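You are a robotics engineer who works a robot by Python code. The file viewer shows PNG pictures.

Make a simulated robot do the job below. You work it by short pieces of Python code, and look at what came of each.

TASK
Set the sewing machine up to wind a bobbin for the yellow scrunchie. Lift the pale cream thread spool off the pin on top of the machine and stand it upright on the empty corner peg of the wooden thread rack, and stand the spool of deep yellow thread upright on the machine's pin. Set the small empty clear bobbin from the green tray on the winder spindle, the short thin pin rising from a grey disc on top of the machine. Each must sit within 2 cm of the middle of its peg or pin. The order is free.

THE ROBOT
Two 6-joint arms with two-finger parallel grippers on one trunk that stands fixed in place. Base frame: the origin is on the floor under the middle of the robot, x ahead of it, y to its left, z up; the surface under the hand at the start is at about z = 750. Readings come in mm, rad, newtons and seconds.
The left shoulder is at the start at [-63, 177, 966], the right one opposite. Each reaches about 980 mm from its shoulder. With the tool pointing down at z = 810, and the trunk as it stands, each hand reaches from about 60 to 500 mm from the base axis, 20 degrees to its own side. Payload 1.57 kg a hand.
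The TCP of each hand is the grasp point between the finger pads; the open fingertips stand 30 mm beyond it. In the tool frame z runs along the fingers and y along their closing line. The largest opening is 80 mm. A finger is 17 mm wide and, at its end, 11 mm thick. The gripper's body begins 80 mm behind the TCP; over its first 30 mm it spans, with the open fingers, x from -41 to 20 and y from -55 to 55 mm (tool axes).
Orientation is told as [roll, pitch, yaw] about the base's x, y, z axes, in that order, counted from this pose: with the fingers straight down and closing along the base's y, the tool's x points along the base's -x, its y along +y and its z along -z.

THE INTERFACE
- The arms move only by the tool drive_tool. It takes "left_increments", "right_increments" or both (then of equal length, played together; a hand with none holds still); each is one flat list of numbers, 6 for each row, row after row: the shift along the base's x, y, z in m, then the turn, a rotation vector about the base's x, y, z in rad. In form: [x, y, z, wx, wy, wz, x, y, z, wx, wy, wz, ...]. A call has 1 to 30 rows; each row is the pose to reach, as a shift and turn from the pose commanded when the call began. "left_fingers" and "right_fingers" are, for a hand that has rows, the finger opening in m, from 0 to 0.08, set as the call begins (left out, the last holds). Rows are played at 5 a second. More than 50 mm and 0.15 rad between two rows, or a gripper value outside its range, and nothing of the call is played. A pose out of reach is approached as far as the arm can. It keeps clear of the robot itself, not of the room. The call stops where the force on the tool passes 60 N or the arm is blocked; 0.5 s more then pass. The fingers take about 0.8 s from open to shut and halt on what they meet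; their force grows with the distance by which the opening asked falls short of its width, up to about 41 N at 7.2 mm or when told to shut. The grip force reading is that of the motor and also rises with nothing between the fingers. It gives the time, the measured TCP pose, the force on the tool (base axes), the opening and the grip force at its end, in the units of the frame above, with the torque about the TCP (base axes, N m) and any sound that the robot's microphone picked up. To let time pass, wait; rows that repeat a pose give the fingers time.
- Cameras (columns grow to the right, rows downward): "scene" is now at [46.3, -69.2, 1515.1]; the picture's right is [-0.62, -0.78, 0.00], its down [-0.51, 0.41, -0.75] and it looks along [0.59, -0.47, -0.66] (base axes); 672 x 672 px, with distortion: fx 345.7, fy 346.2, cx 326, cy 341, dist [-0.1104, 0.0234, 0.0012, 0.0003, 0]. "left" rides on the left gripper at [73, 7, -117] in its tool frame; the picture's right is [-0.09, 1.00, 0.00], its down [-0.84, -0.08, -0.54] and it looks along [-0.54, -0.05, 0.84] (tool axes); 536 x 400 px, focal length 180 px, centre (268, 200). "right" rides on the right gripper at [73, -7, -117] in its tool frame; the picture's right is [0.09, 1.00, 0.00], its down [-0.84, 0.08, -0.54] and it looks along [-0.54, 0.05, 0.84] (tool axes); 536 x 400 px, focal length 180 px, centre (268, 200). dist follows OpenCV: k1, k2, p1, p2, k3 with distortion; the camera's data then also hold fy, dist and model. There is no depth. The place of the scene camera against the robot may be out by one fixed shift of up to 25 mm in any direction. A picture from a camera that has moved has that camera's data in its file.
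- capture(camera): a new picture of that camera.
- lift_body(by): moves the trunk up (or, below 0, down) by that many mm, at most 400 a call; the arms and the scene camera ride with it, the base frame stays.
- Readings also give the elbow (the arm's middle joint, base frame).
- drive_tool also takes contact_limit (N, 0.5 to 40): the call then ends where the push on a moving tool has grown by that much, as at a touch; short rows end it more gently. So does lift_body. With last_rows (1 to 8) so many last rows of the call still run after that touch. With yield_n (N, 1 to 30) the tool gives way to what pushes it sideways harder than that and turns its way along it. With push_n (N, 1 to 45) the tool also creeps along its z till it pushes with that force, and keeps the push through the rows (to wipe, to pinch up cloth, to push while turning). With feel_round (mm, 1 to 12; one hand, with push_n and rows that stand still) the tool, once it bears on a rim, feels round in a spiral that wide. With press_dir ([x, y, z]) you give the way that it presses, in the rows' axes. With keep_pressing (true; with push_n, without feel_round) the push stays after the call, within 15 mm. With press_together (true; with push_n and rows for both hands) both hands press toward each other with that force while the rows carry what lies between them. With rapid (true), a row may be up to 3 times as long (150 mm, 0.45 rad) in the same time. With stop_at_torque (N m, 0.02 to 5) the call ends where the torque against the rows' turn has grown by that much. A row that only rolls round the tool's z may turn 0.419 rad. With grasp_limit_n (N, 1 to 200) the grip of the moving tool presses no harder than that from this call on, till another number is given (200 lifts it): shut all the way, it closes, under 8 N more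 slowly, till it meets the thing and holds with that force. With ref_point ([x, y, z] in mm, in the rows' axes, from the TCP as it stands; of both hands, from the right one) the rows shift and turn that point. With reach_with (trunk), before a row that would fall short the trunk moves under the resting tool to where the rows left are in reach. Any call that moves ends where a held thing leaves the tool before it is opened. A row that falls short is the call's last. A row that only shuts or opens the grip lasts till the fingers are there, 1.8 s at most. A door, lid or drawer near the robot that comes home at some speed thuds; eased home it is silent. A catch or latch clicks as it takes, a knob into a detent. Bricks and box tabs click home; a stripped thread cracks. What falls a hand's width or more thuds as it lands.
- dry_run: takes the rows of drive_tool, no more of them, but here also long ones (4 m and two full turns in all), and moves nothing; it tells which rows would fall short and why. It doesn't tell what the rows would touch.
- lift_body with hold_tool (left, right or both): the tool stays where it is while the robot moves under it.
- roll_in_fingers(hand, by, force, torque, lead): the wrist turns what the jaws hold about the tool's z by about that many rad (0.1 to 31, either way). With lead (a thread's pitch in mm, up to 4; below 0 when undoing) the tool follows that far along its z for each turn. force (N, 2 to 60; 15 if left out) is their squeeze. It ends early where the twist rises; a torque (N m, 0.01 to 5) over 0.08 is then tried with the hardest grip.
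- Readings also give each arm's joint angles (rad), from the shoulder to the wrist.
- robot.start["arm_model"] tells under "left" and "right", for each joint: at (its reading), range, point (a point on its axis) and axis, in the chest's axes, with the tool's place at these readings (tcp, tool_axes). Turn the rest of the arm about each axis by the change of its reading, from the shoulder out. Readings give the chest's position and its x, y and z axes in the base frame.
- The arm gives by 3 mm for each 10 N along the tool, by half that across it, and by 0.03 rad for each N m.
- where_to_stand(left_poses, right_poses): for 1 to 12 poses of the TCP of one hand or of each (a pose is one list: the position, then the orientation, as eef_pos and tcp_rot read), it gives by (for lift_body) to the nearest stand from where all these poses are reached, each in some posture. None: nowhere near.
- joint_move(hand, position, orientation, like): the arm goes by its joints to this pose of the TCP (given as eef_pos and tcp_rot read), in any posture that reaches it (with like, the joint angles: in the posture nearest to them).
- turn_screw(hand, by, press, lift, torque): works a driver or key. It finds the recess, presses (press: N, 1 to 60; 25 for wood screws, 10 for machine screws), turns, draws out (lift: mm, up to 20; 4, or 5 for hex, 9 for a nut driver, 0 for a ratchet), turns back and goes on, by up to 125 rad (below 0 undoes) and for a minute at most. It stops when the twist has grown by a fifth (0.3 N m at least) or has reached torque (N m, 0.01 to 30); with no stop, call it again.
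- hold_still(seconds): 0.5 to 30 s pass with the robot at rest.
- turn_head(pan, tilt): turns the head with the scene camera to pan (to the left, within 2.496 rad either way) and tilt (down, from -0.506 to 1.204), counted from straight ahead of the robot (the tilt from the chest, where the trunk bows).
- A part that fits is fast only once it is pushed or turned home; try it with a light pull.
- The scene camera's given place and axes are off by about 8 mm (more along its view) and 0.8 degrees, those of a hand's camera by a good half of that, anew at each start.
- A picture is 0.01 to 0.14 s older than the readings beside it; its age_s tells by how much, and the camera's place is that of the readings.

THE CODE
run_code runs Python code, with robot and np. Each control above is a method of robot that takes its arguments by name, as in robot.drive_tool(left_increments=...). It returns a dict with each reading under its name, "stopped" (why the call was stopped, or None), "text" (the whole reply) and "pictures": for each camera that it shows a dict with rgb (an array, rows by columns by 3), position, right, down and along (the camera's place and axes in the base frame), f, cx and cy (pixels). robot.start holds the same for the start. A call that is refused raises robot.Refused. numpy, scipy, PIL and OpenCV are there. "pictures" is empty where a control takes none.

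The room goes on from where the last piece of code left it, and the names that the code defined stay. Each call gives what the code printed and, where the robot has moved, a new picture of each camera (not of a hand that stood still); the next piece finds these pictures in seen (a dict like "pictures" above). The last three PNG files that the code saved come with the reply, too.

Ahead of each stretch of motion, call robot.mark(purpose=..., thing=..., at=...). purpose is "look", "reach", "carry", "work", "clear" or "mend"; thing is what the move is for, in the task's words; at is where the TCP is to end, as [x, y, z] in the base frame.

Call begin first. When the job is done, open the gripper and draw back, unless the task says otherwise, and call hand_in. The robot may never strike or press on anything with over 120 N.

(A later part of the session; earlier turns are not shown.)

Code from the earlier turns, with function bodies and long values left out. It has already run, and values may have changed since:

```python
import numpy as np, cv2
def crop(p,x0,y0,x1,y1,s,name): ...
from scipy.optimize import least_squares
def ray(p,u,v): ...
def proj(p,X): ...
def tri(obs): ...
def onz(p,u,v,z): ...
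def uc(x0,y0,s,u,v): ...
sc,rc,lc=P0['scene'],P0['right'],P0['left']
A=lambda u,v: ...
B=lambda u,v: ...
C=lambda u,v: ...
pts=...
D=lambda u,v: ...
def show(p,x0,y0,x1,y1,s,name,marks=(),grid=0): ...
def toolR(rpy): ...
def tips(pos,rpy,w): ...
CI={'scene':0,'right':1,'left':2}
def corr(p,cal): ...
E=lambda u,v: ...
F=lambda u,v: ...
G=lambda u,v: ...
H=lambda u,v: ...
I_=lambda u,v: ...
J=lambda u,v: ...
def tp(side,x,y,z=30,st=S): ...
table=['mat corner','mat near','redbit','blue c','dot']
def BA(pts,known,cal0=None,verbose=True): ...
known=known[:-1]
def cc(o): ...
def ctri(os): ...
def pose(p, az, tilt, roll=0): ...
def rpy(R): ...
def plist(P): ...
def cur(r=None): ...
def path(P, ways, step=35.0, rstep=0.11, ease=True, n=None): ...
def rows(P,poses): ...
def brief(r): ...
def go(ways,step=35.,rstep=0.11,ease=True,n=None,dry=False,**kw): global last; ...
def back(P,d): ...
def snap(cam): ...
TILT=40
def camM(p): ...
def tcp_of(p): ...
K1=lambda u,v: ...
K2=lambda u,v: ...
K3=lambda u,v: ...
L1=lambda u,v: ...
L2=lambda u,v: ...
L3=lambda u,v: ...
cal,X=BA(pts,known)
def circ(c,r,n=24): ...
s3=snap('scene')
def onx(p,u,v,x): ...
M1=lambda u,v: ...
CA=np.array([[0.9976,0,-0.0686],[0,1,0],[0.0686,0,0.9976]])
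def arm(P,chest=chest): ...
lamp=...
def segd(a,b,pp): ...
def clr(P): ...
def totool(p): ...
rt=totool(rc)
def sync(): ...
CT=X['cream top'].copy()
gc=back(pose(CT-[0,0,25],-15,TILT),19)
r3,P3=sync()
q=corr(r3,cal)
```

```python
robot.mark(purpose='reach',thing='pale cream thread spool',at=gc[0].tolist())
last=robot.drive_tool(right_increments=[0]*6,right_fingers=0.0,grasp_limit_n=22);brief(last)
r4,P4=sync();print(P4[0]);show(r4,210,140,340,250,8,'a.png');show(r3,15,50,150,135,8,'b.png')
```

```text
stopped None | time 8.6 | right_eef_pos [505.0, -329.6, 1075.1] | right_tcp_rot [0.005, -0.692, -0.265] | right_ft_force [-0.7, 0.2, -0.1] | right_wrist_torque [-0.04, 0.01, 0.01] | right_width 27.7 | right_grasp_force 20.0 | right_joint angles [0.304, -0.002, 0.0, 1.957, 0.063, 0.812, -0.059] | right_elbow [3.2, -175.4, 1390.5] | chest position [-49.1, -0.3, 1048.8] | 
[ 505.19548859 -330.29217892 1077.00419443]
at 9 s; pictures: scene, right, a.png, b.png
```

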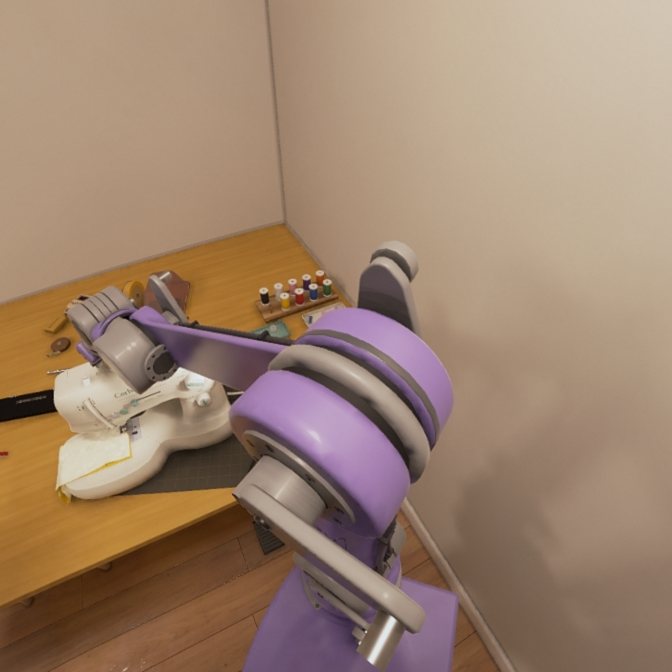

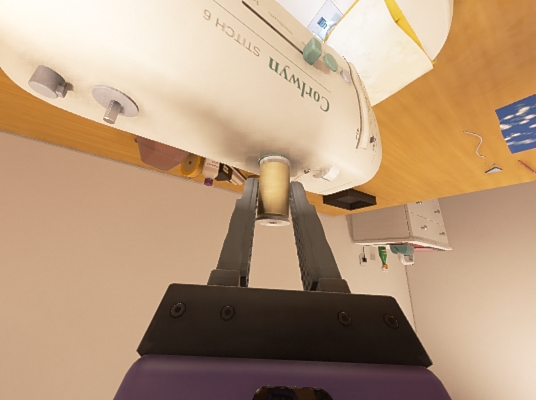

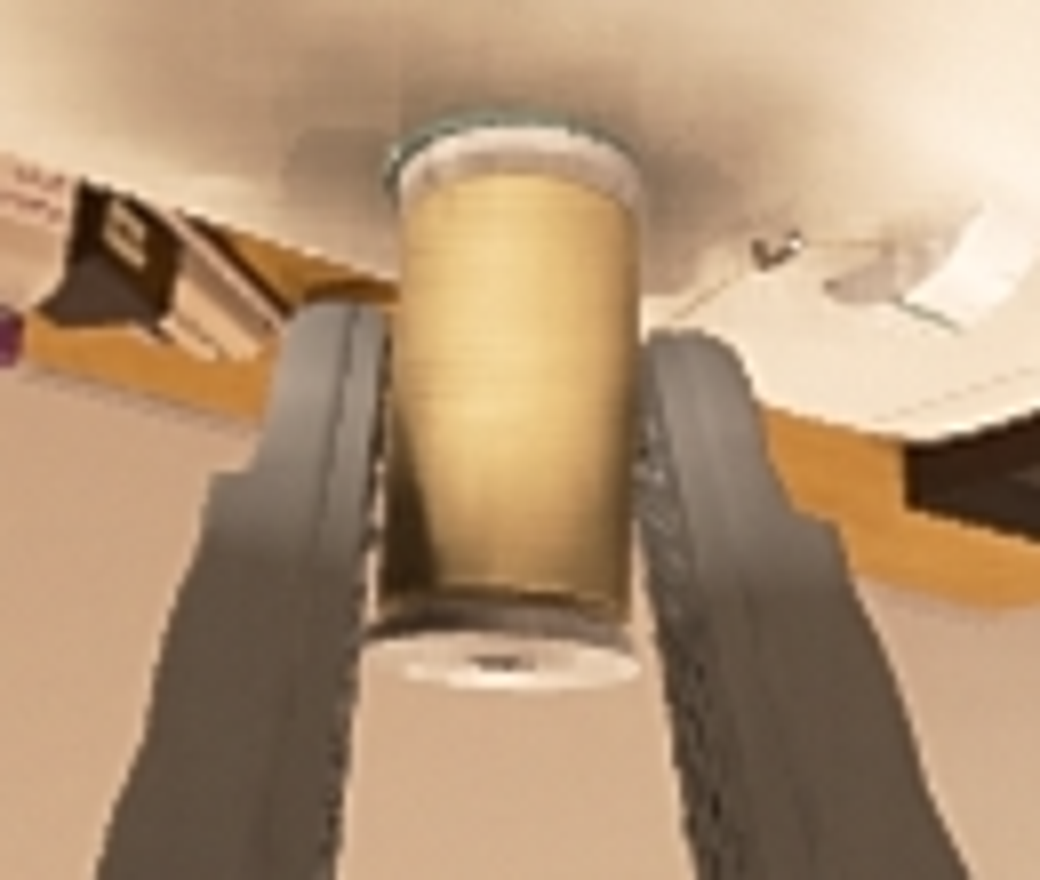

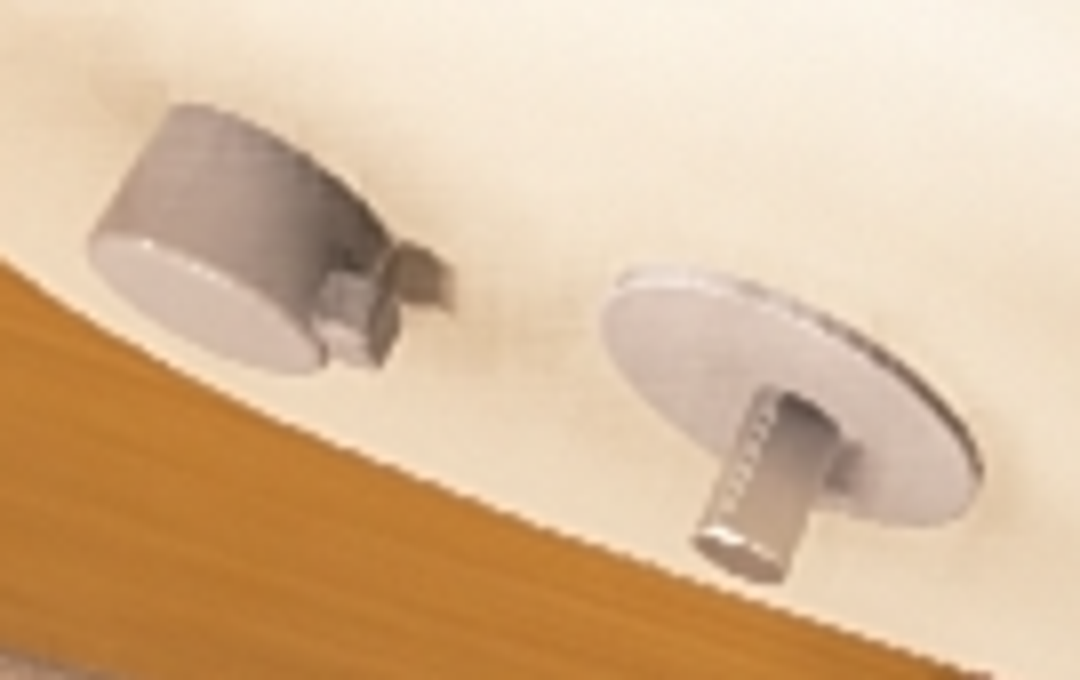

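```python
CMD=(np.array([506.2,-330.2,1075.7]),gc[1])
def go(ways,step=35.,rstep=0.11,ease=True,n=None,dry=False,**kw):
    global last,CMD
    P=CMD;ps=path(P,ways,step,rstep,ease,n)
    if dry:
        print(len(ps),robot.dry_run(right_increments=rows(P,ps))['text'])
        cs=[clr(p) for p in ps];print('lamp',[(c['up'],c['fore'],c['wrist']) if c else None for c in cs]);return
    last=robot.drive_tool(right_increments=rows(P,ps),**kw);brief(last)
    CMD=ps[-1] if last['stopped'] is None else cur()
    return last
def up(P,d): return (P[0]+(np.array([0,0,d]) if np.isscalar(d) else np.array(d)),P[1])
GC=CMD
robot.mark(purpose='carry',thing='pale cream thread spool',at=up(GC,72)[0].tolist())
go([up(GC,72)],step=15)
r5,P5=sync();print(P5[0],CMD[0]);show(r5,210,70,340,250,6,'a.png')
```

```text
stopped None | time 10.2 | right_eef_pos [504.3, -329.7, 1147.9] | right_tcp_rot [0.005, -0.692, -0.265] | right_ft_force [-0.2, 0.0, 0.2] | right_wrist_torque [0.02, 0.0, -0.03] | right_width 27.7 | right_grasp_force 20.0 | right_joint angles [0.309, -0.077, 0.0, 1.717, 0.068, 0.813, -0.066] | right_elbow [-21.3, -169.3, 1395.3] | chest position [-49.1, -0.2, 1048.8] | 
[ 503.79154869 -331.84699076 1148.29421067] [ 506.2 -330.2 1147.7]
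at 10 s; pictures: scene, right, a.png
```

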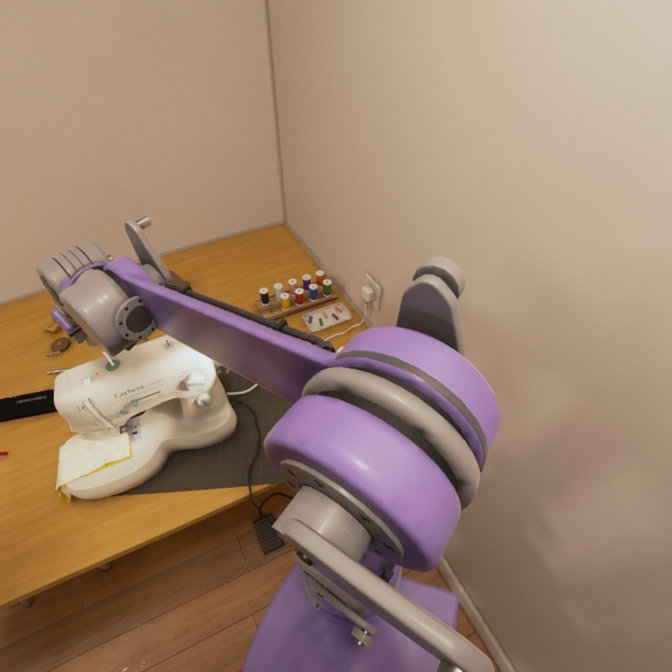

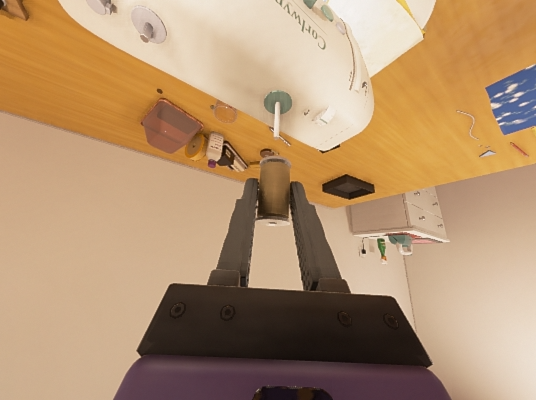

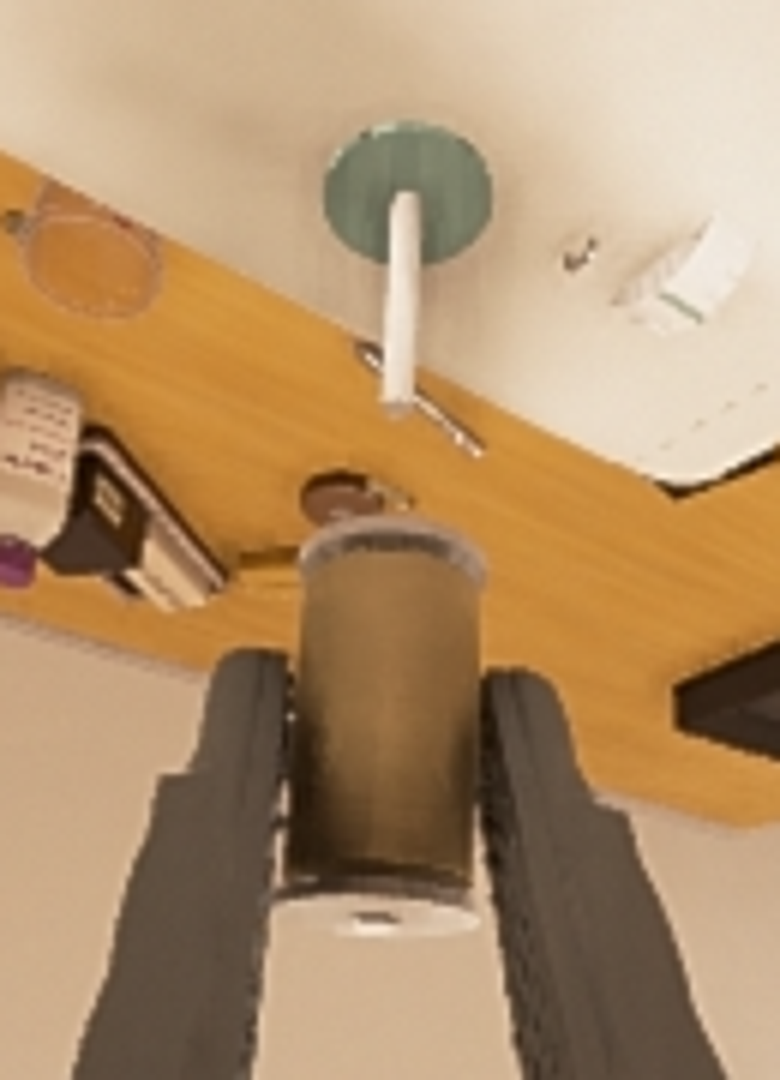

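```python
Bt=GC[1].T@(CT-[0,0,56]-GC[0]);print(Bt)
def hold(p,az,bt,t=TILT):
    R=pose(p,az,t)[1];return (np.array(p,float)-R@bt,R)
PEG=X['peg base'].copy();AZ=-58
w1=hold([480,-600,1075],-40,Bt);w2=hold([PEG[0]+3,PEG[1]+12,900],AZ,Bt)
go([w1,w2],step=42,dry=True)
for z in (900,830,765): print(z,clr(hold([PEG[0],PEG[1],z],AZ,Bt)))
```

```text
[19.93519592 -0.42794652 42.87672866]
17 every row is in reach
lamp [(236, 293, 295), (236, 285, 287), (235, 278, 279), (234, 270, 272), (233, 263, 265), (231, 256, 259), (228, 250, 256), (223, 246, 255), (218, 233, 242), (211, 215, 223), (204, 198, 209), (195, 184, 200), (186, 171, 195), (176, 161, 195), (167, 153, 198), (157, 145, 203), (147, 138, 210)]
900 {'el': array([ 135., -375., 1280.]), 'up': 142, 'fore': 138, 'wrist': 217, 'w': array([ 339., -686., 1114.])}
830 {'el': array([ 150., -397., 1248.]), 'up': 119, 'fore': 108, 'wrist': 206, 'w': array([ 339., -686., 1044.])}
765 {'el': array([ 163., -417., 1210.]), 'up': 90, 'fore': 85, 'wrist': 204, 'w': array([ 339., -686.,  979.])}
at 10 s; pictures: scene
```

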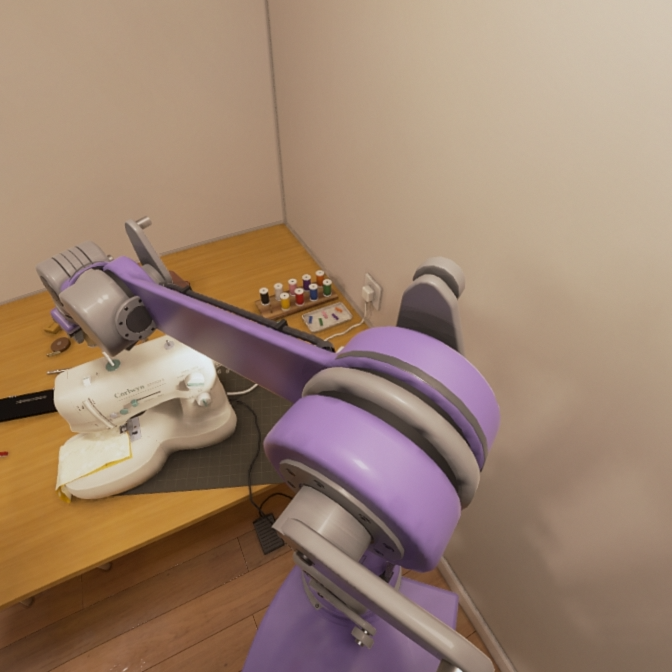

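```python
robot.mark(purpose='carry',thing='pale cream thread spool',at=w2[0].tolist())
go([w1,w2],step=42)
r6,P6=sync();s6=snap('scene');print(P6[0],CMD[0])
q=corr(r6,cal);show(q,170,20,370,190,6,'a.png',[PEG,X['yellow top'],X['black top'],X['white'],X['bobbin']])
```

```text
stopped None | time 14.2 | right_eef_pos [416.4, -791.9, 945.3] | right_tcp_rot [-0.002, -0.697, -1.019] | right_ft_force [0.1, 0.3, 0.0] | right_wrist_torque [0.0, 0.03, 0.02] | right_width 27.7 | right_grasp_force 20.2 | right_joint angles [0.948, 0.759, 0.0, 2.096, -0.003, 0.834, 0.093] | right_elbow [139.0, -366.8, 1287.6] | chest position [-49.1, 0.1, 1048.8] | 
[ 415.08583027 -790.37785269  944.87569626] [ 416.83763835 -793.81350214  945.65957667]
at 14 s; pictures: scene, right, a.png
```

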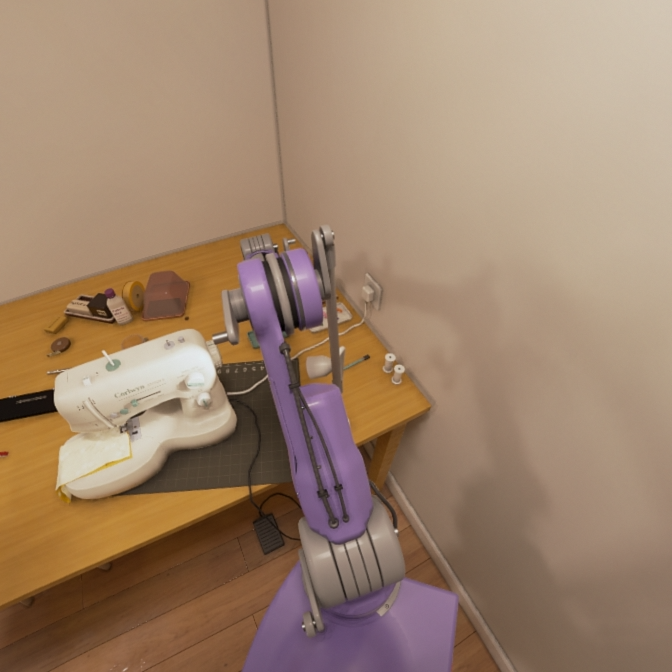

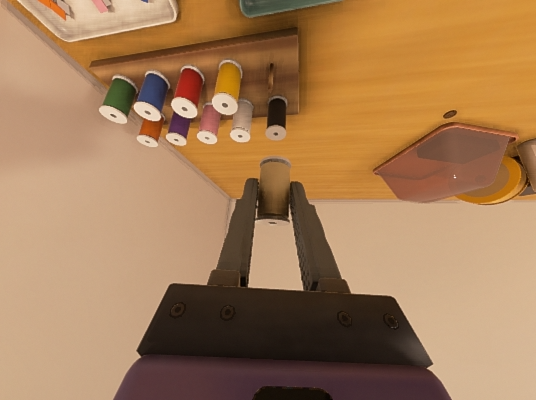

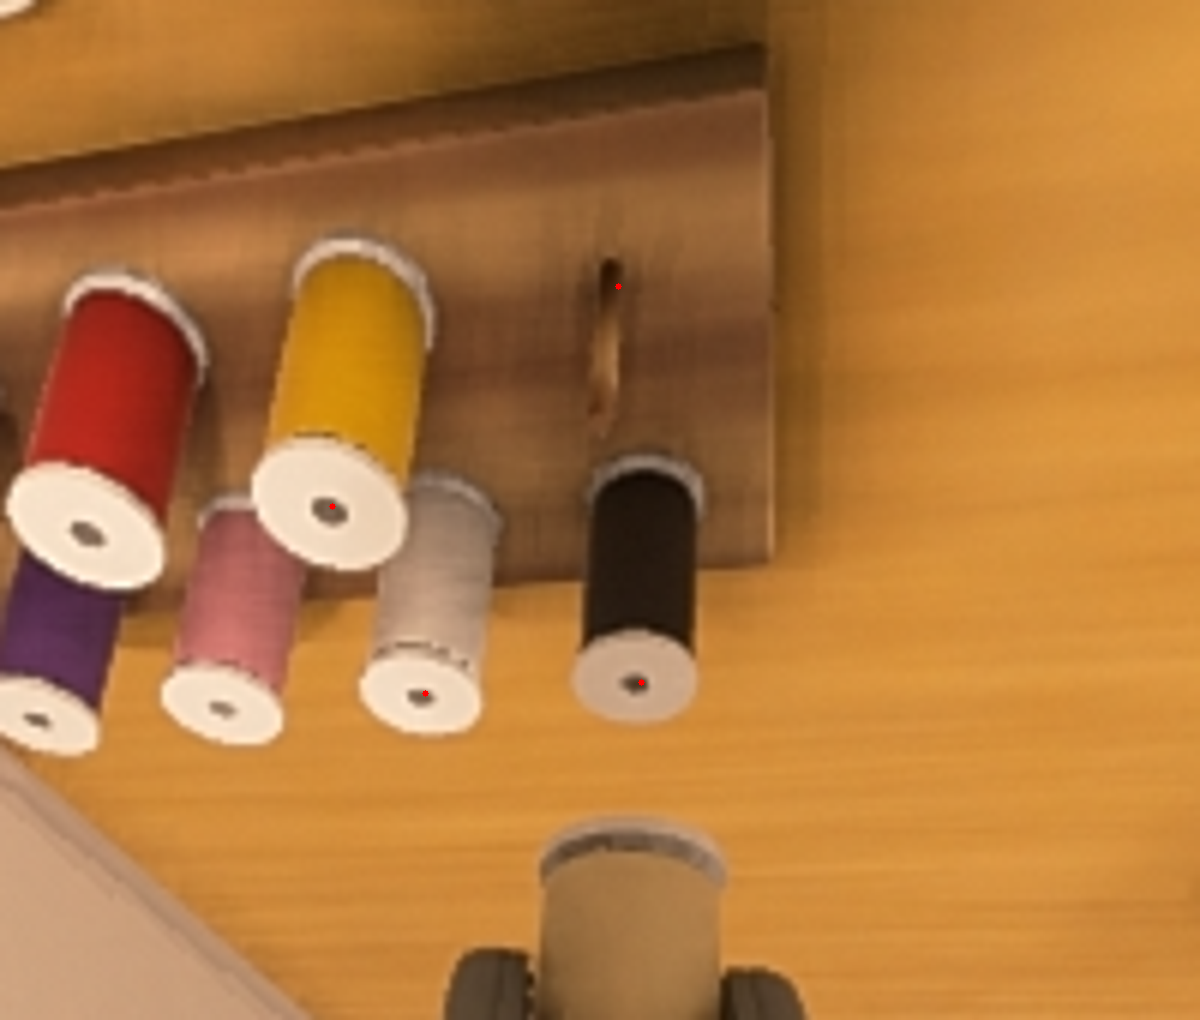

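```python
show(s6,280,320,380,420,9,'a.png',[[134,-440,1084],[96,-470,1075]])
show(r6,250,50,295,110,16,'b.png')
show(r5,90,0,180,55,12,'c.png')
```

```text
at 14 s; pictures: a.png, b.png, c.png
```

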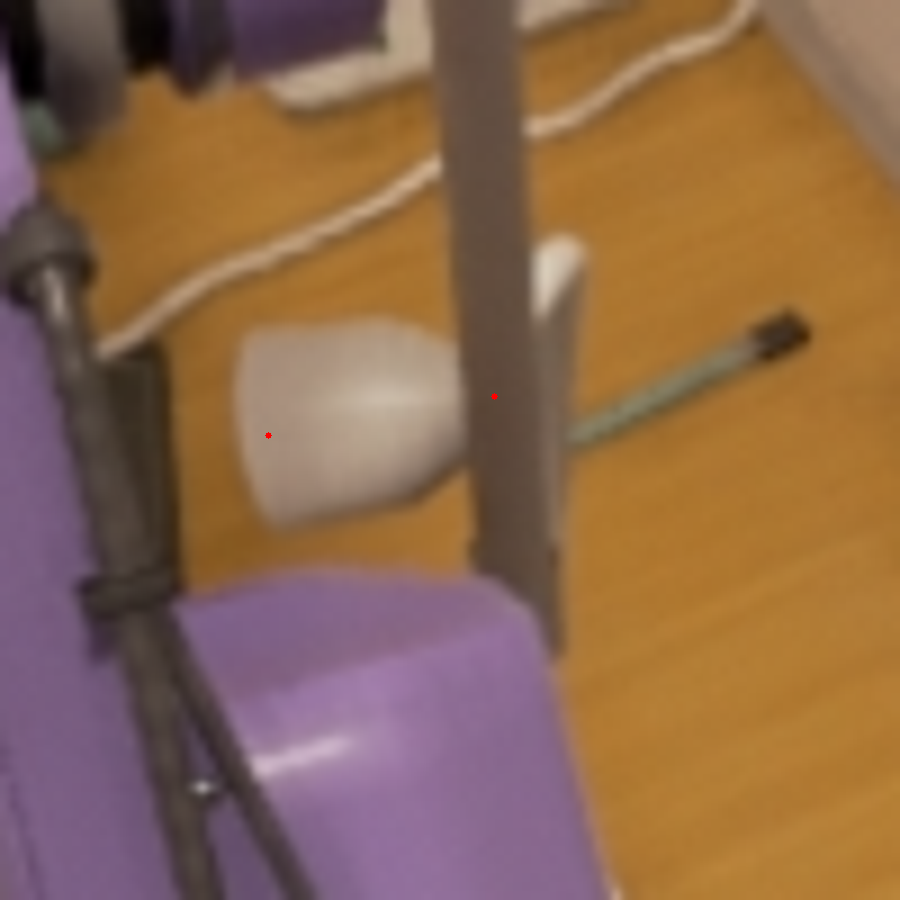

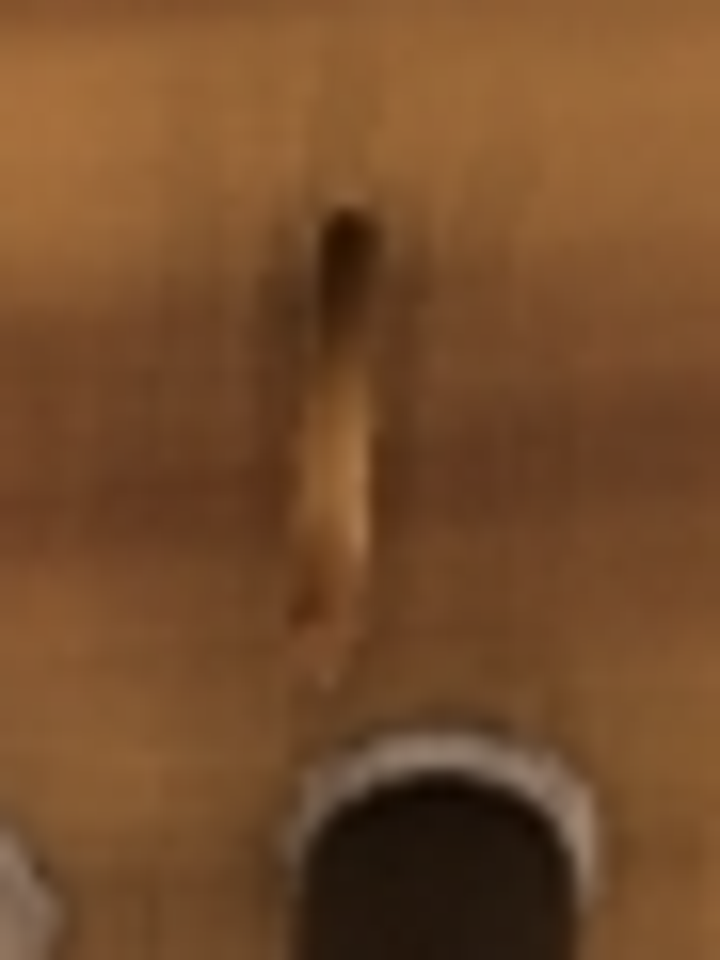

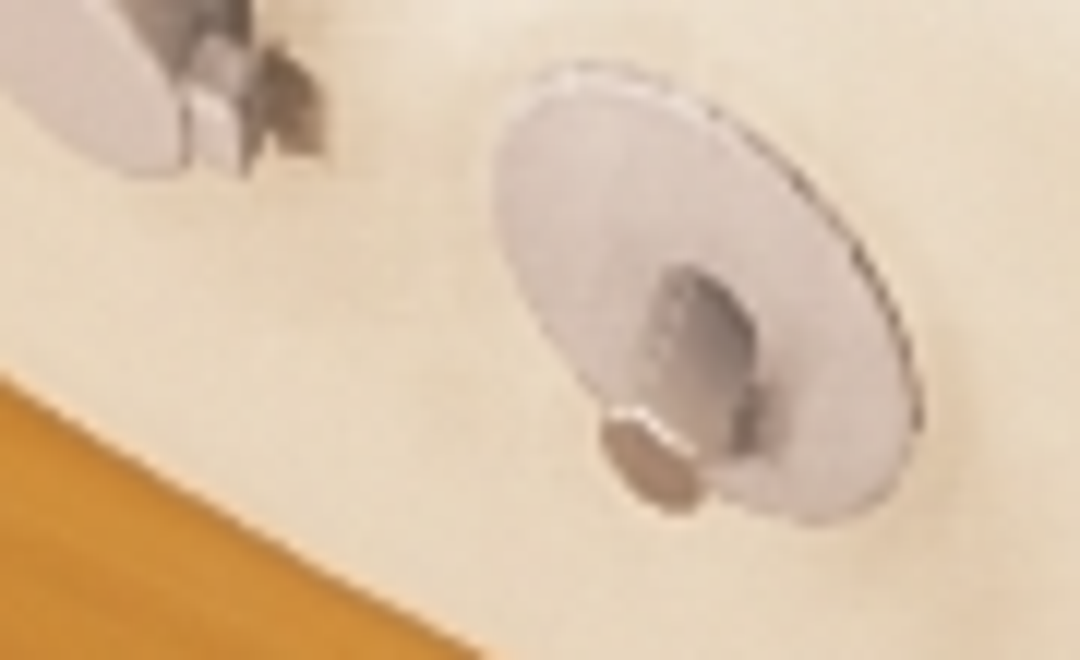

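```python
def O(p,x0,y0,s): return lambda u,v:(p,*uc(x0,y0,s,u,v))
a=O(r3,210,140,8);pts['cream top'].append(a(490,662))
a=O(r3,15,50,8);pts['spindle base'].append(a(790,400));pts['spindle top']=[a(738,558),K2(688,590)]
a=O(r5,90,0,12);pts['spindle base'].append(a(705,300));pts['spindle top'].append(a(652,468))
a=O(r6,170,20,6)
for k,uv in {'yellow top':(329,510),'black top':(634,684),'white':(420,697),'red':(87,533),'rack c':(772,562)}.items(): pts[k].append(a(*uv))
pts['green'].append((r6,114.0,114.0)); pts['green'].pop()
pts['peg base']=[o for o in pts['peg base'] if o[0] is rc]+[O(r6,250,50,16)(348,228)]
PN={}
def corr2(p,cal,pn):
    c=cal.copy();i=6*CI[p['cam']];c[i:i+6]+=pn;return corr(p,c)
def BA2(pts,known,cal0,verbose=True):
    global PN
    names=list(pts);pics={}
    for n in names:
        for o in pts[n]: pics[id(o[0])]=o[0]
    ids=list(pics);NP=len(ids)
    X0=np.array([tri([(corr(p,cal0),u,v) for p,u,v in pts[n]])[0] for n in names])
    sig=np.array([15,15,15,10,10,10]+[4,4,4,6,6,6]*2,float);ps=np.array([1,1,1,3.5,3.5,3.5])
    def res(x):
        cal=x[:18];pn=x[18:18+6*NP].reshape(-1,6);X=x[18+6*NP:].reshape(-1,3);r=[cal/sig,(pn/ps).ravel()]
        cp={i:corr2(pics[i],cal,n) for i,n in zip(ids,pn)}
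        for n,Xi in zip(names,X):
            for p,u,v in pts[n]: r.append((proj(cp[id(p)],Xi)-(u,v))/0.35)
        for (p,u,v),Xi in known: r.append((proj(corr(p,cal) if p['cam']!='scene' else cp[id(p)],Xi)-(u,v))/1.0)
        zs=np.array([X[names.index(n),2] for n in table if n in names]); r.append((zs-zs.mean())/3)
        return np.concatenate(r)
    s=least_squares(res,np.r_[cal0,np.zeros(6*NP),X0.ravel()],loss='soft_l1',max_nfev=40)
    cal=s.x[:18];PN=dict(zip(ids,s.x[18:18+6*NP].reshape(-1,6)));X=dict(zip(names,s.x[18+6*NP:].reshape(-1,3)))
    if verbose:
        print(cal.reshape(3,6).round(1))
        for n in names:
            if verbose is True or n in verbose: print(n,X[n].round(1),[round(float(np.linalg.norm(proj(corr2(p,cal,PN[id(p)]),X[n])-(u,v))),1) for p,u,v in pts[n]])
    return cal,X
def Q(p): return corr2(p,cal,PN.get(id(p),np.zeros(6)))
cal,X=BA2(pts,known,cal)
a=O(r6,250,50,16);o,d=ray(Q(r6),*a(323,655)[1:]);t=np.linalg.lstsq(d[:2,None],X['peg base'][:2]-o[:2],rcond=None)[0];print('peg top',o+d*t)
```

```text
[[ -7.2  23.8   5.3   5.3  -1.1   1.1]
 [ -3.   -5.6  -2.1   5.2 -12.9   1.6]
 [ -1.7  -1.    9.4  -4.    0.8  -2.2]]
cream top [ 518.8 -334.6 1086. ] [0.1, 0.2, 0.0, 0.1, 0.0]
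spindle base [ 437.2 -416.6 1031. ] [0.4, 0.1, 0.0, 0.3, 0.1, 0.0]
yellow top [ 380.6 -849.6  820.2] [0.2, 0.2, 0.2, 0.1]
black top [ 458.4 -856.2  816.7] [0.1, 0.1, 0.2, 0.1, 0.1]
white [ 420.9 -891.9  817.7] [0.3, 0.1, 0.1, 0.1]
red [ 344.6 -888.   818.4] [0.1, 0.2, 0.0]
green [ 272.4 -964.6  816.1] [0.2, 0.1]
orange [  312.1 -1005.3   816.3] [0.1, 0.1]
peg base [ 442.4 -856.   695.4] [1.2, 0.2]
bobbin [ 385.9 -756.4  759.5] [0.0, 0.0, 0.0]
mat corner [ 267.7 -667.8  755.2] [0.5, 0.7]
tray c [ 323.7 -744.6  761.1] [0.8, 0.3, 0.4]
tray c2 [ 453.9 -707.6  761.6] [0.2, 0.2]
mat near [ 115.9 -343.9  740.7] [0.4, 0.3]
redbit [ 897.1 -121.8  750.9] [0.2, 0.3, 0.1, 0.2]
blk c1 [ 956.8 -173.3  801. ] [0.0, 0.0]
blue c [817.1 137.  745.2] [0.4, 0.2, 0.2]
cloth c [ 498.1 -229.7  824. ] [0.4, 1.2, 0.1, 0.1]
slider [ 471.3 -300.6  963.3] [0.2, 0.1, 0.5, 0.2]
dot [ 692.6 -716.9  748. ] [0.2, 0.1, 0.3]
lamp btn [  99.2 -462.   770.1] [0.4, 0.4, 0.3]
lamp neck [  97.5 -507.   770.9] [0.3, 0.5, 0.4]
rack c [ 497.6 -852.   760.2] [0.2, 0.2, 0.1, 1.4, 0.3]
spindle top [ 438.2 -417.2 1044.2] [0.1, 0.3, 0.1]
peg top [ 443.19524017 -855.50260857  749.22620538]
at 14 s; pictures: none, as the robot has not moved
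```

```python
del pts['peg base']
cal,X=BA2(pts,known,cal,verbose=['yellow top','black top','white','red','cream top'])
grid=X['yellow top']+X['black top']-X['white'];print(grid)
for z in(761,763,765):print(onz(Q(r6),*O(r6,250,50,16)(348,228)[1:],z))
def incam(p,Xw): q=Q(p);return camM(q).T@(Xw-q['position'])
def fromcam(p,Xc): q=Q(p);return q['position']+camM(q)@Xc
topc=incam(r3,X['cream top']);botc=incam(r3,X['cream top']-[0,0,56])
sh=np.array([1.2,0,0]);topc+=sh;botc+=sh*0.7
print('in hand now',fromcam(r6,topc),fromcam(r6,botc))
B6=fromcam(r6,botc)
tgt=np.array([418.3,-814.0,823])
h1=up(CMD,tgt-B6)
robot.mark(purpose='carry',thing='pale cream thread spool',at=h1[0].tolist())
go([h1],step=20)
r7,P7=sync();print(P7[0],CMD[0]);show(r7,170,60,350,240,6,'a.png')
```

```text
[[ -7.2  23.7   5.1   5.   -1.1   1.1]
 [ -3.   -5.5  -1.9   5.8 -13.    1.4]
 [ -1.7  -1.    9.4  -3.9   1.   -2.2]]
cream top [ 519.  -334.6 1085.8] [0.1, 0.2, 0.0, 0.1, 0.0]
yellow top [ 380.8 -850.4  819.3] [0.2, 0.3, 0.1, 0.1]
black top [ 458.6 -856.7  816.1] [0.1, 0.1, 0.2, 0.1, 0.1]
white [ 421.2 -893.   816.6] [0.3, 0.1, 0.1, 0.1]
red [ 344.5 -888.5  817.9] [0.1, 0.1, 0.0]
[ 418.19687091 -814.09225772  818.7492447 ]
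[ 417.9 -815.9  761. ]
[ 417.2 -814.7  763. ]
[ 416.4 -813.5  765. ]
in hand now [ 421.99730138 -800.69905877  954.90559751] [ 421.60954006 -800.8104303   898.9289706 ]
stopped None | time 15.7 | right_eef_pos [413.4, -808.5, 869.2] | right_tcp_rot [0.0, -0.697, -1.017] | right_ft_force [0.6, -0.5, 0.0] | right_wrist_torque [0.02, 0.01, 0.0] | right_width 27.7 | right_grasp_force 20.3 | right_joint angles [0.958, 0.922, 0.0, 2.224, 0.007, 0.834, 0.077] | right_elbow [152.3, -399.7, 1245.5] | chest position [-49.1, -0.3, 1048.8] | 
[ 414.09144648 -806.82106293  870.01612645] [ 413.5280983  -807.00307184  869.73060607]
at 16 s; pictures: scene, right, a.png
```

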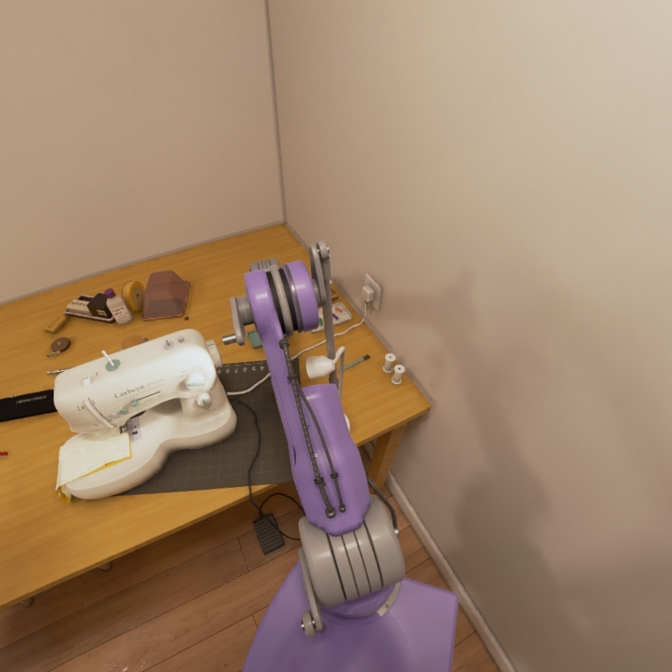

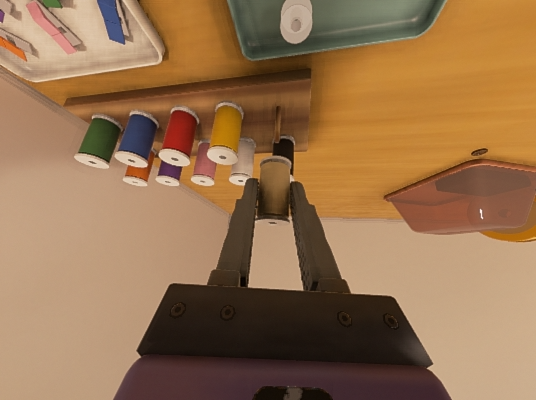

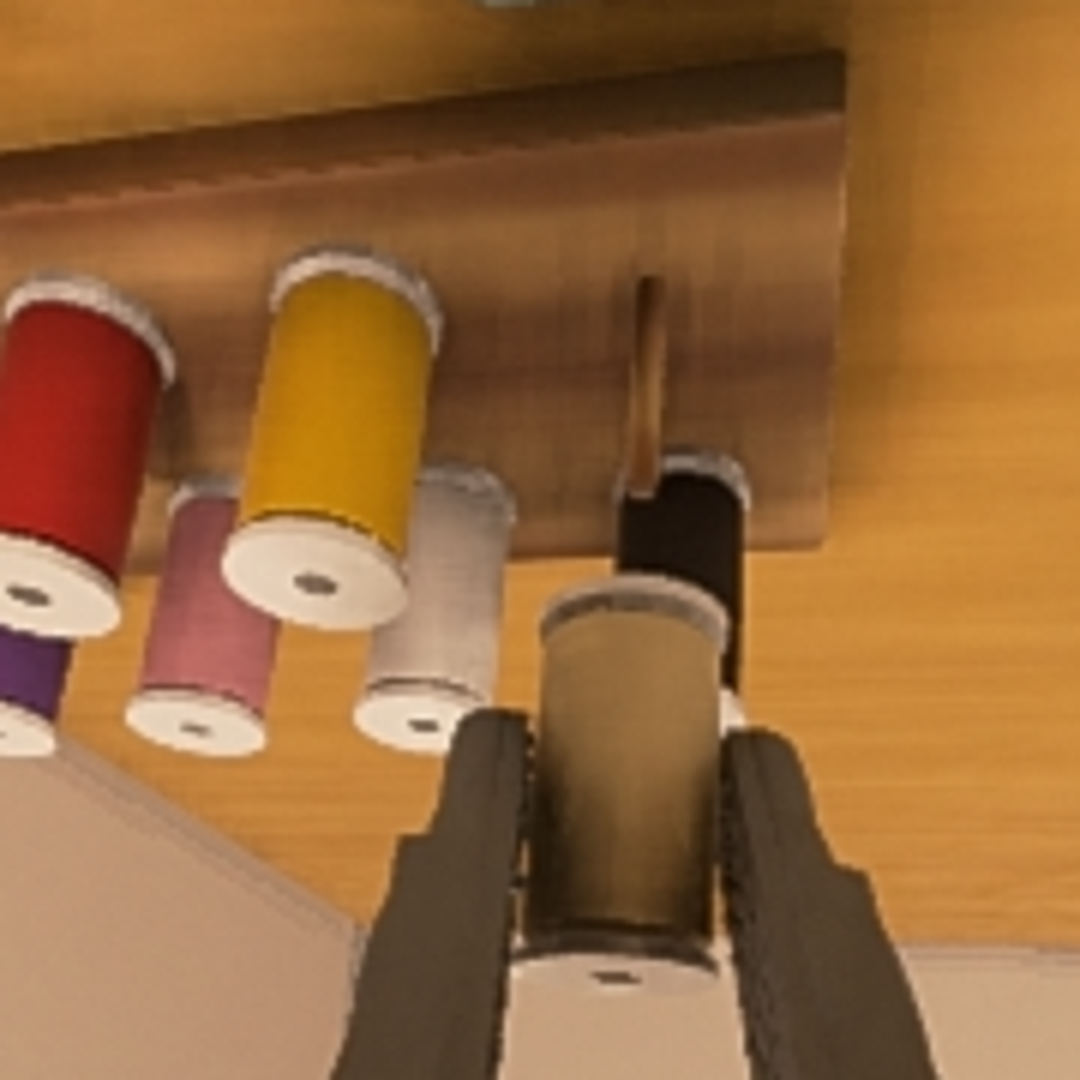

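```python
a=O(r7,170,60,6);b=O(r6,170,20,6)
for k,uv in {'yellow top':(315,583),'white':(424,725),'red':(28,595),'rack c':(823,546)}.items(): pts[k].append(a(*uv))
pts['rack n']=[a(843,115),b(767,92),C(455,428)]
pts['pink']=[a(196,729),b(222,709),C(212,384),A(604,174)]
pts['peg base']=[a(649,286),O(r6,250,50,16)(348,230)]
cal,X=BA2(pts,known,cal,verbose=['yellow top','black top','white','red','cream top','pink','rack n','rack c','peg base'])
topc=incam(r3,X['cream top'])+sh;botc=incam(r3,X['cream top']-[0,0,56])+sh*.7
T7,B7=fromcam(r7,topc),fromcam(r7,botc);print(T7,B7)
Y=X['yellow top'];PG=X['peg base']
show(Q(r7),200,90,300,235,8,'a.png',circ(T7,14.75)+circ(B7,14.75)+circ(Y,14.75)+circ(Y-[0,0,56],14.75)+circ(PG,2.5,8)+circ(PG+[0,0,42],2.5,8))
show(r7,225,0,335,70,10,'b.png',[proj(Q(r7),X['bobbin'])])
```

```text
[[ -7.3  24.2   4.9   6.3  -1.    0.9]
 [ -3.   -5.7  -1.9   4.8 -13.2   0.6]
 [ -1.7  -1.1   9.5  -4.8   0.8  -2.6]]
cream top [ 519.4 -334.8 1085.8] [0.1, 0.3, 0.0, 0.1, 0.0]
yellow top [ 382.1 -853.4  817.4] [0.2, 0.2, 0.4, 0.0, 0.2]
black top [ 459.2 -857.3  816.6] [0.1, 0.1, 0.1, 0.0, 0.1]
white [ 422.2 -894.2  816.7] [0.2, 0.2, 0.1, 0.1, 0.1]
red [ 345.2 -890.1  817.6] [0.1, 0.1, 0.1, 0.1]
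rack c [ 498.  -852.2  761.3] [0.1, 0.1, 0.2, 1.5, 0.2, 0.2]
rack n [ 424.1 -777.9  758.3] [0.2, 0.2, 0.3]
pink [ 385.  -930.6  817.3] [0.1, 0.0, 0.3, 0.2]
peg base [ 417.6 -814.8  764.7] [0.0, 0.0]
[ 420.50098689 -816.94762063  879.97978962] [ 420.17853444 -816.98970237  824.00297048]
at 16 s; pictures: a.png, b.png
```

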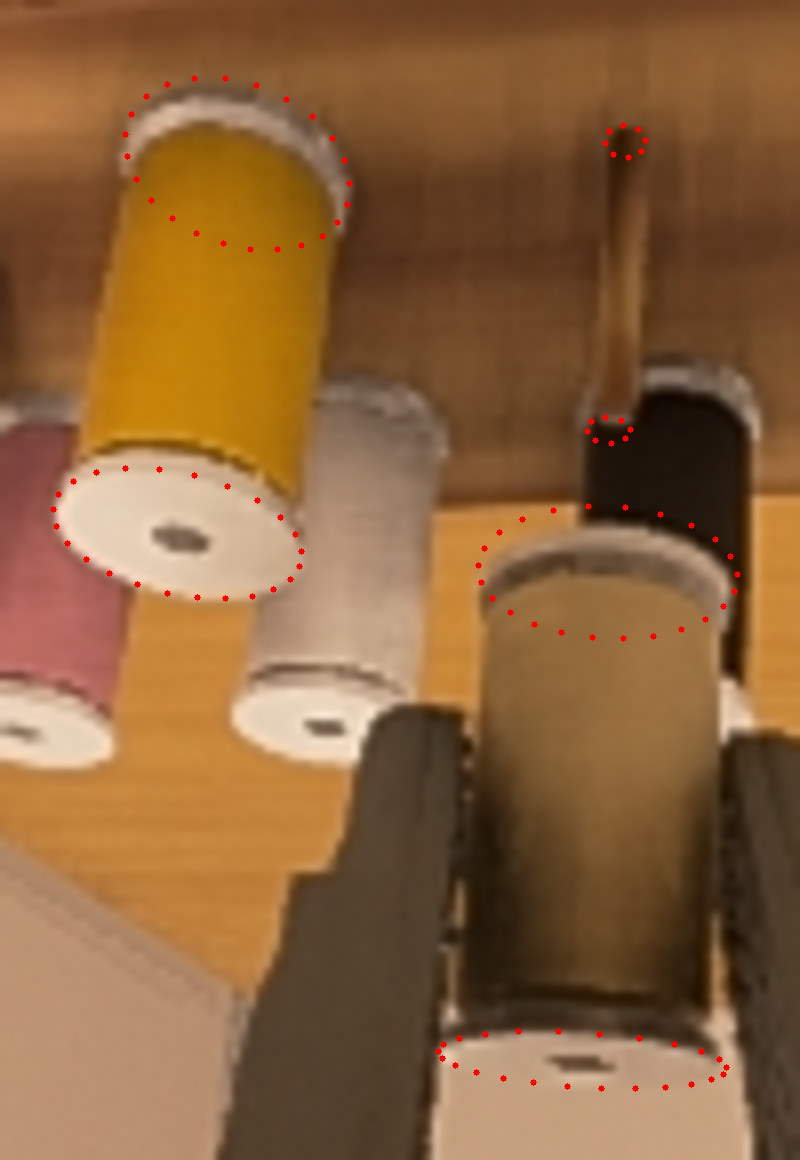

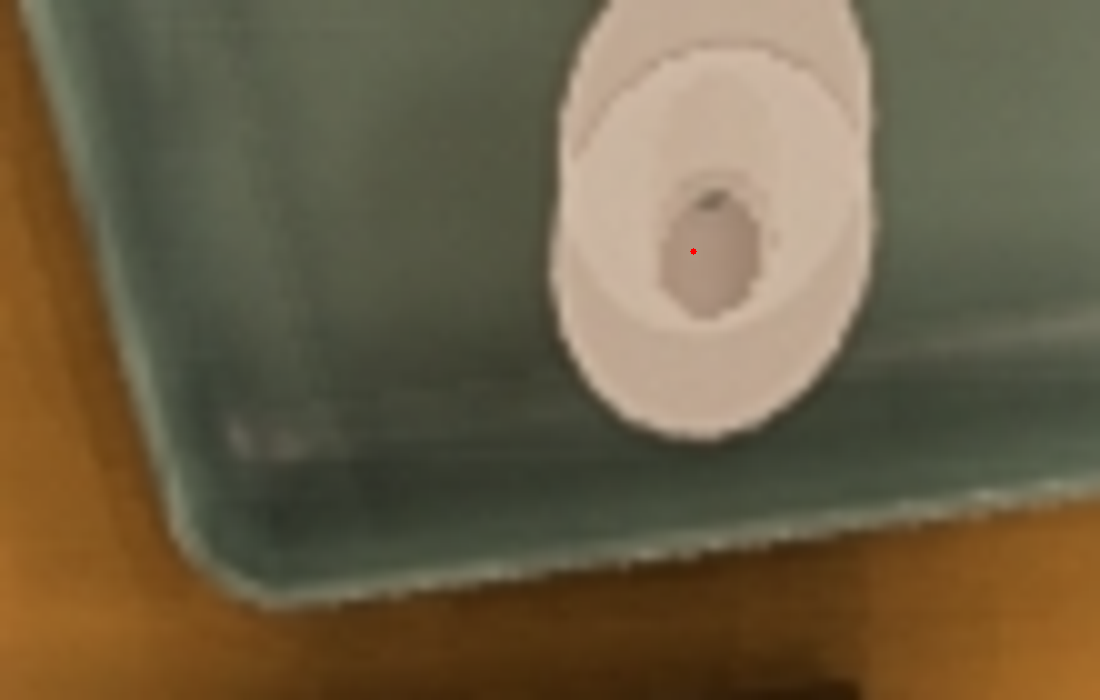

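```python
H1=up(CMD,[-1.0,0.8,0])
def seq(poses,**kw):
    global last,CMD
    last=robot.drive_tool(right_increments=rows(CMD,poses),**kw);brief(last);print(last['text'].split('\n')[0][:300])
    CMD=poses[-1] if last['stopped'] is None else cur()
    return last
dz=[5,10,14,17,19,21,23,25,28,32,37,42,47,52,56,59,61,62.5,64,65]
robot.mark(purpose='carry',thing='pale cream thread spool',at=up(H1,-63)[0].tolist())
seq([up(H1,-d) for d in dz],contact_limit=3)
print(H1[0][2]-cur()[0][2])
r8,P8=sync();print(P8[0]);show(r8,170,60,350,240,6,'a.png')
```

```text
stopped stopped in row 20 (right hand): the force on the tool changed by as much as was asked; the commanded pose now lies on the row's line, as far along as the tool got | time 20.2 | right_eef_pos [412.3, -805.8, 807.9] | right_tcp_rot [-0.002, -0.697, -1.017] | right_ft_force [0.4, 0.9, -0.2] | right_wrist_torque [0.0, 0.01, 0.01] | right_width 27.7 | right_grasp_force 20.4 | right_joint angles [0.953, 1.04, 0.0, 2.339, 0.002, 0.834, 0.086] | right_elbow [165.7, -416.5, 1208.7] | chest position [-49.2, -0.3, 1048.7] | 
time: 20.2
61.83060606739946
[ 410.77582908 -805.50117653  807.13881507]
at 20 s; pictures: scene, right, a.png
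```

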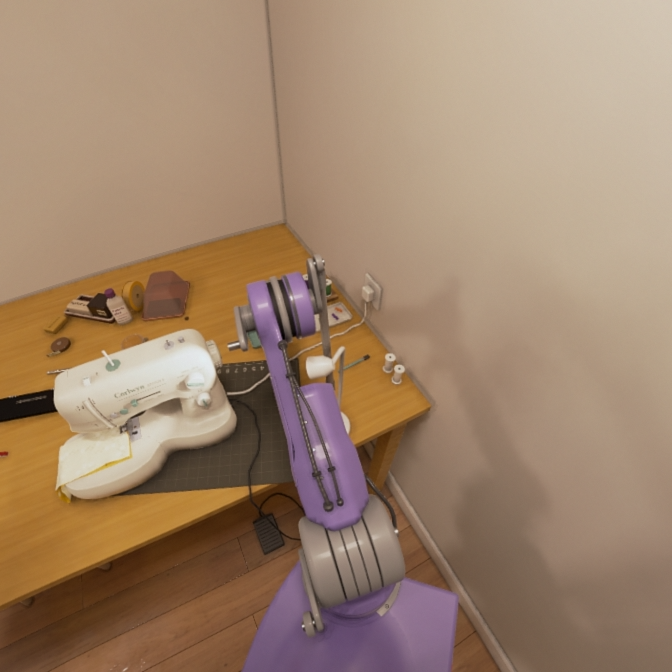

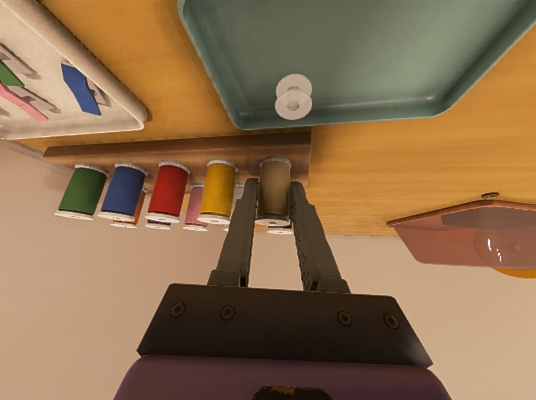

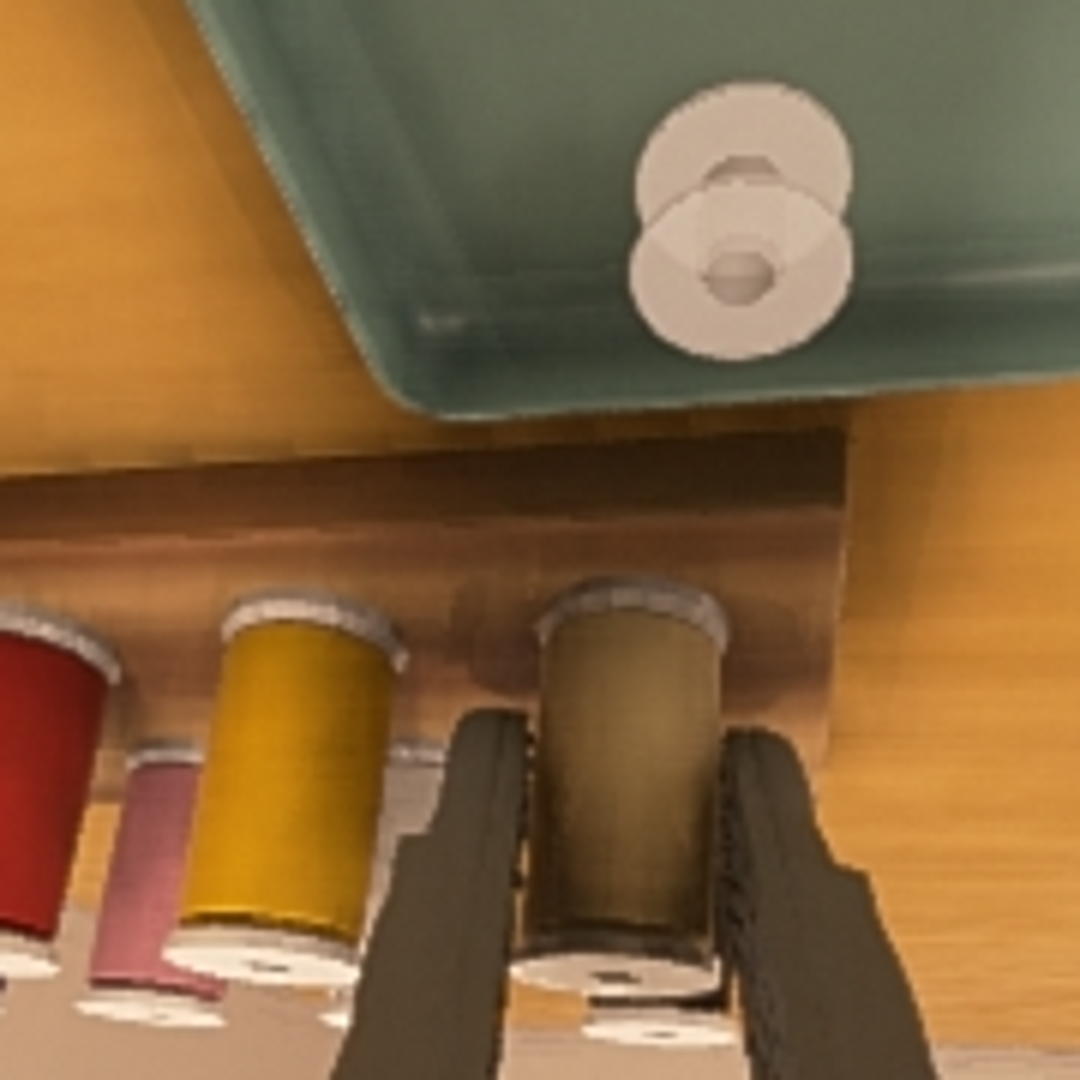

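```python
s8=snap('scene')
a=O(r8,170,60,6)
for k,uv in {'yellow top':(270,964),'rack n':(846,506),'black top':(660,1034)}.items(): pts[k].append(a(*uv))
pts['bobbin']=pts['bobbin'][:3]+[a(739,278),O(r7,225,0,10)(711,254)]
pts['bob bot']=[a(744,187),O(r7,225,0,10)(716,146)]
pts['cream2']=[]
del pts['cream2']
cal,X=BA2(pts,known,cal,verbose=['yellow top','black top','white','red','cream top','pink','rack n','rack c','peg base','bobbin','bob bot'])
topc=incam(r3,X['cream top'])+sh;print('cream now',fromcam(r8,topc))
q=Q(r8);print('cam-implied tcp',q['position']-camM(q)@camM(corr(r8,cal)).T@(corr(r8,cal)['position']-P8[0]))
show(s8,210,250,380,420,6,'a.png')
```

```text
[[ -7.5  24.8   4.9   7.6  -0.5   0.8]
 [ -2.9  -6.   -2.    2.8 -13.9  -0.2]
 [ -1.6  -1.3   9.6  -5.6   0.2  -2.9]]
cream top [ 519.5 -335.  1086. ] [0.2, 0.3, 0.0, 0.0, 0.1]
yellow top [ 382.7 -855.5  816.6] [0.3, 0.1, 0.6, 0.1, 0.1, 0.1]
black top [ 459.6 -858.   817.1] [0.0, 0.2, 0.1, 0.0, 0.1, 0.1]
white [ 422.6 -895.5  816.8] [0.2, 0.2, 0.1, 0.1, 0.1]
red [ 345.4 -891.1  817.8] [0.1, 0.1, 0.1, 0.1]
bobbin [ 387.2 -758.3  760.1] [0.2, 0.1, 0.2, 0.2, 0.2]
rack c [ 498.7 -853.6  761.1] [0.1, 0.1, 0.2, 1.5, 0.2, 0.1]
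rack n [ 424.4 -778.8  758.2] [0.6, 0.1, 0.3, 0.2]
pink [ 385.3 -931.7  817.6] [0.1, 0.1, 0.3, 0.2]
peg base [ 418.  -816.1  764.2] [0.1, 0.1]
bob bot [ 387.6 -758.4  748.2] [0.1, 0.1]
cream now [ 417.12223079 -814.06064156  817.72423192]
cam-implied tcp [ 410.12650099 -803.19907482  807.2340054 ]
at 20 s; pictures: a.png
```

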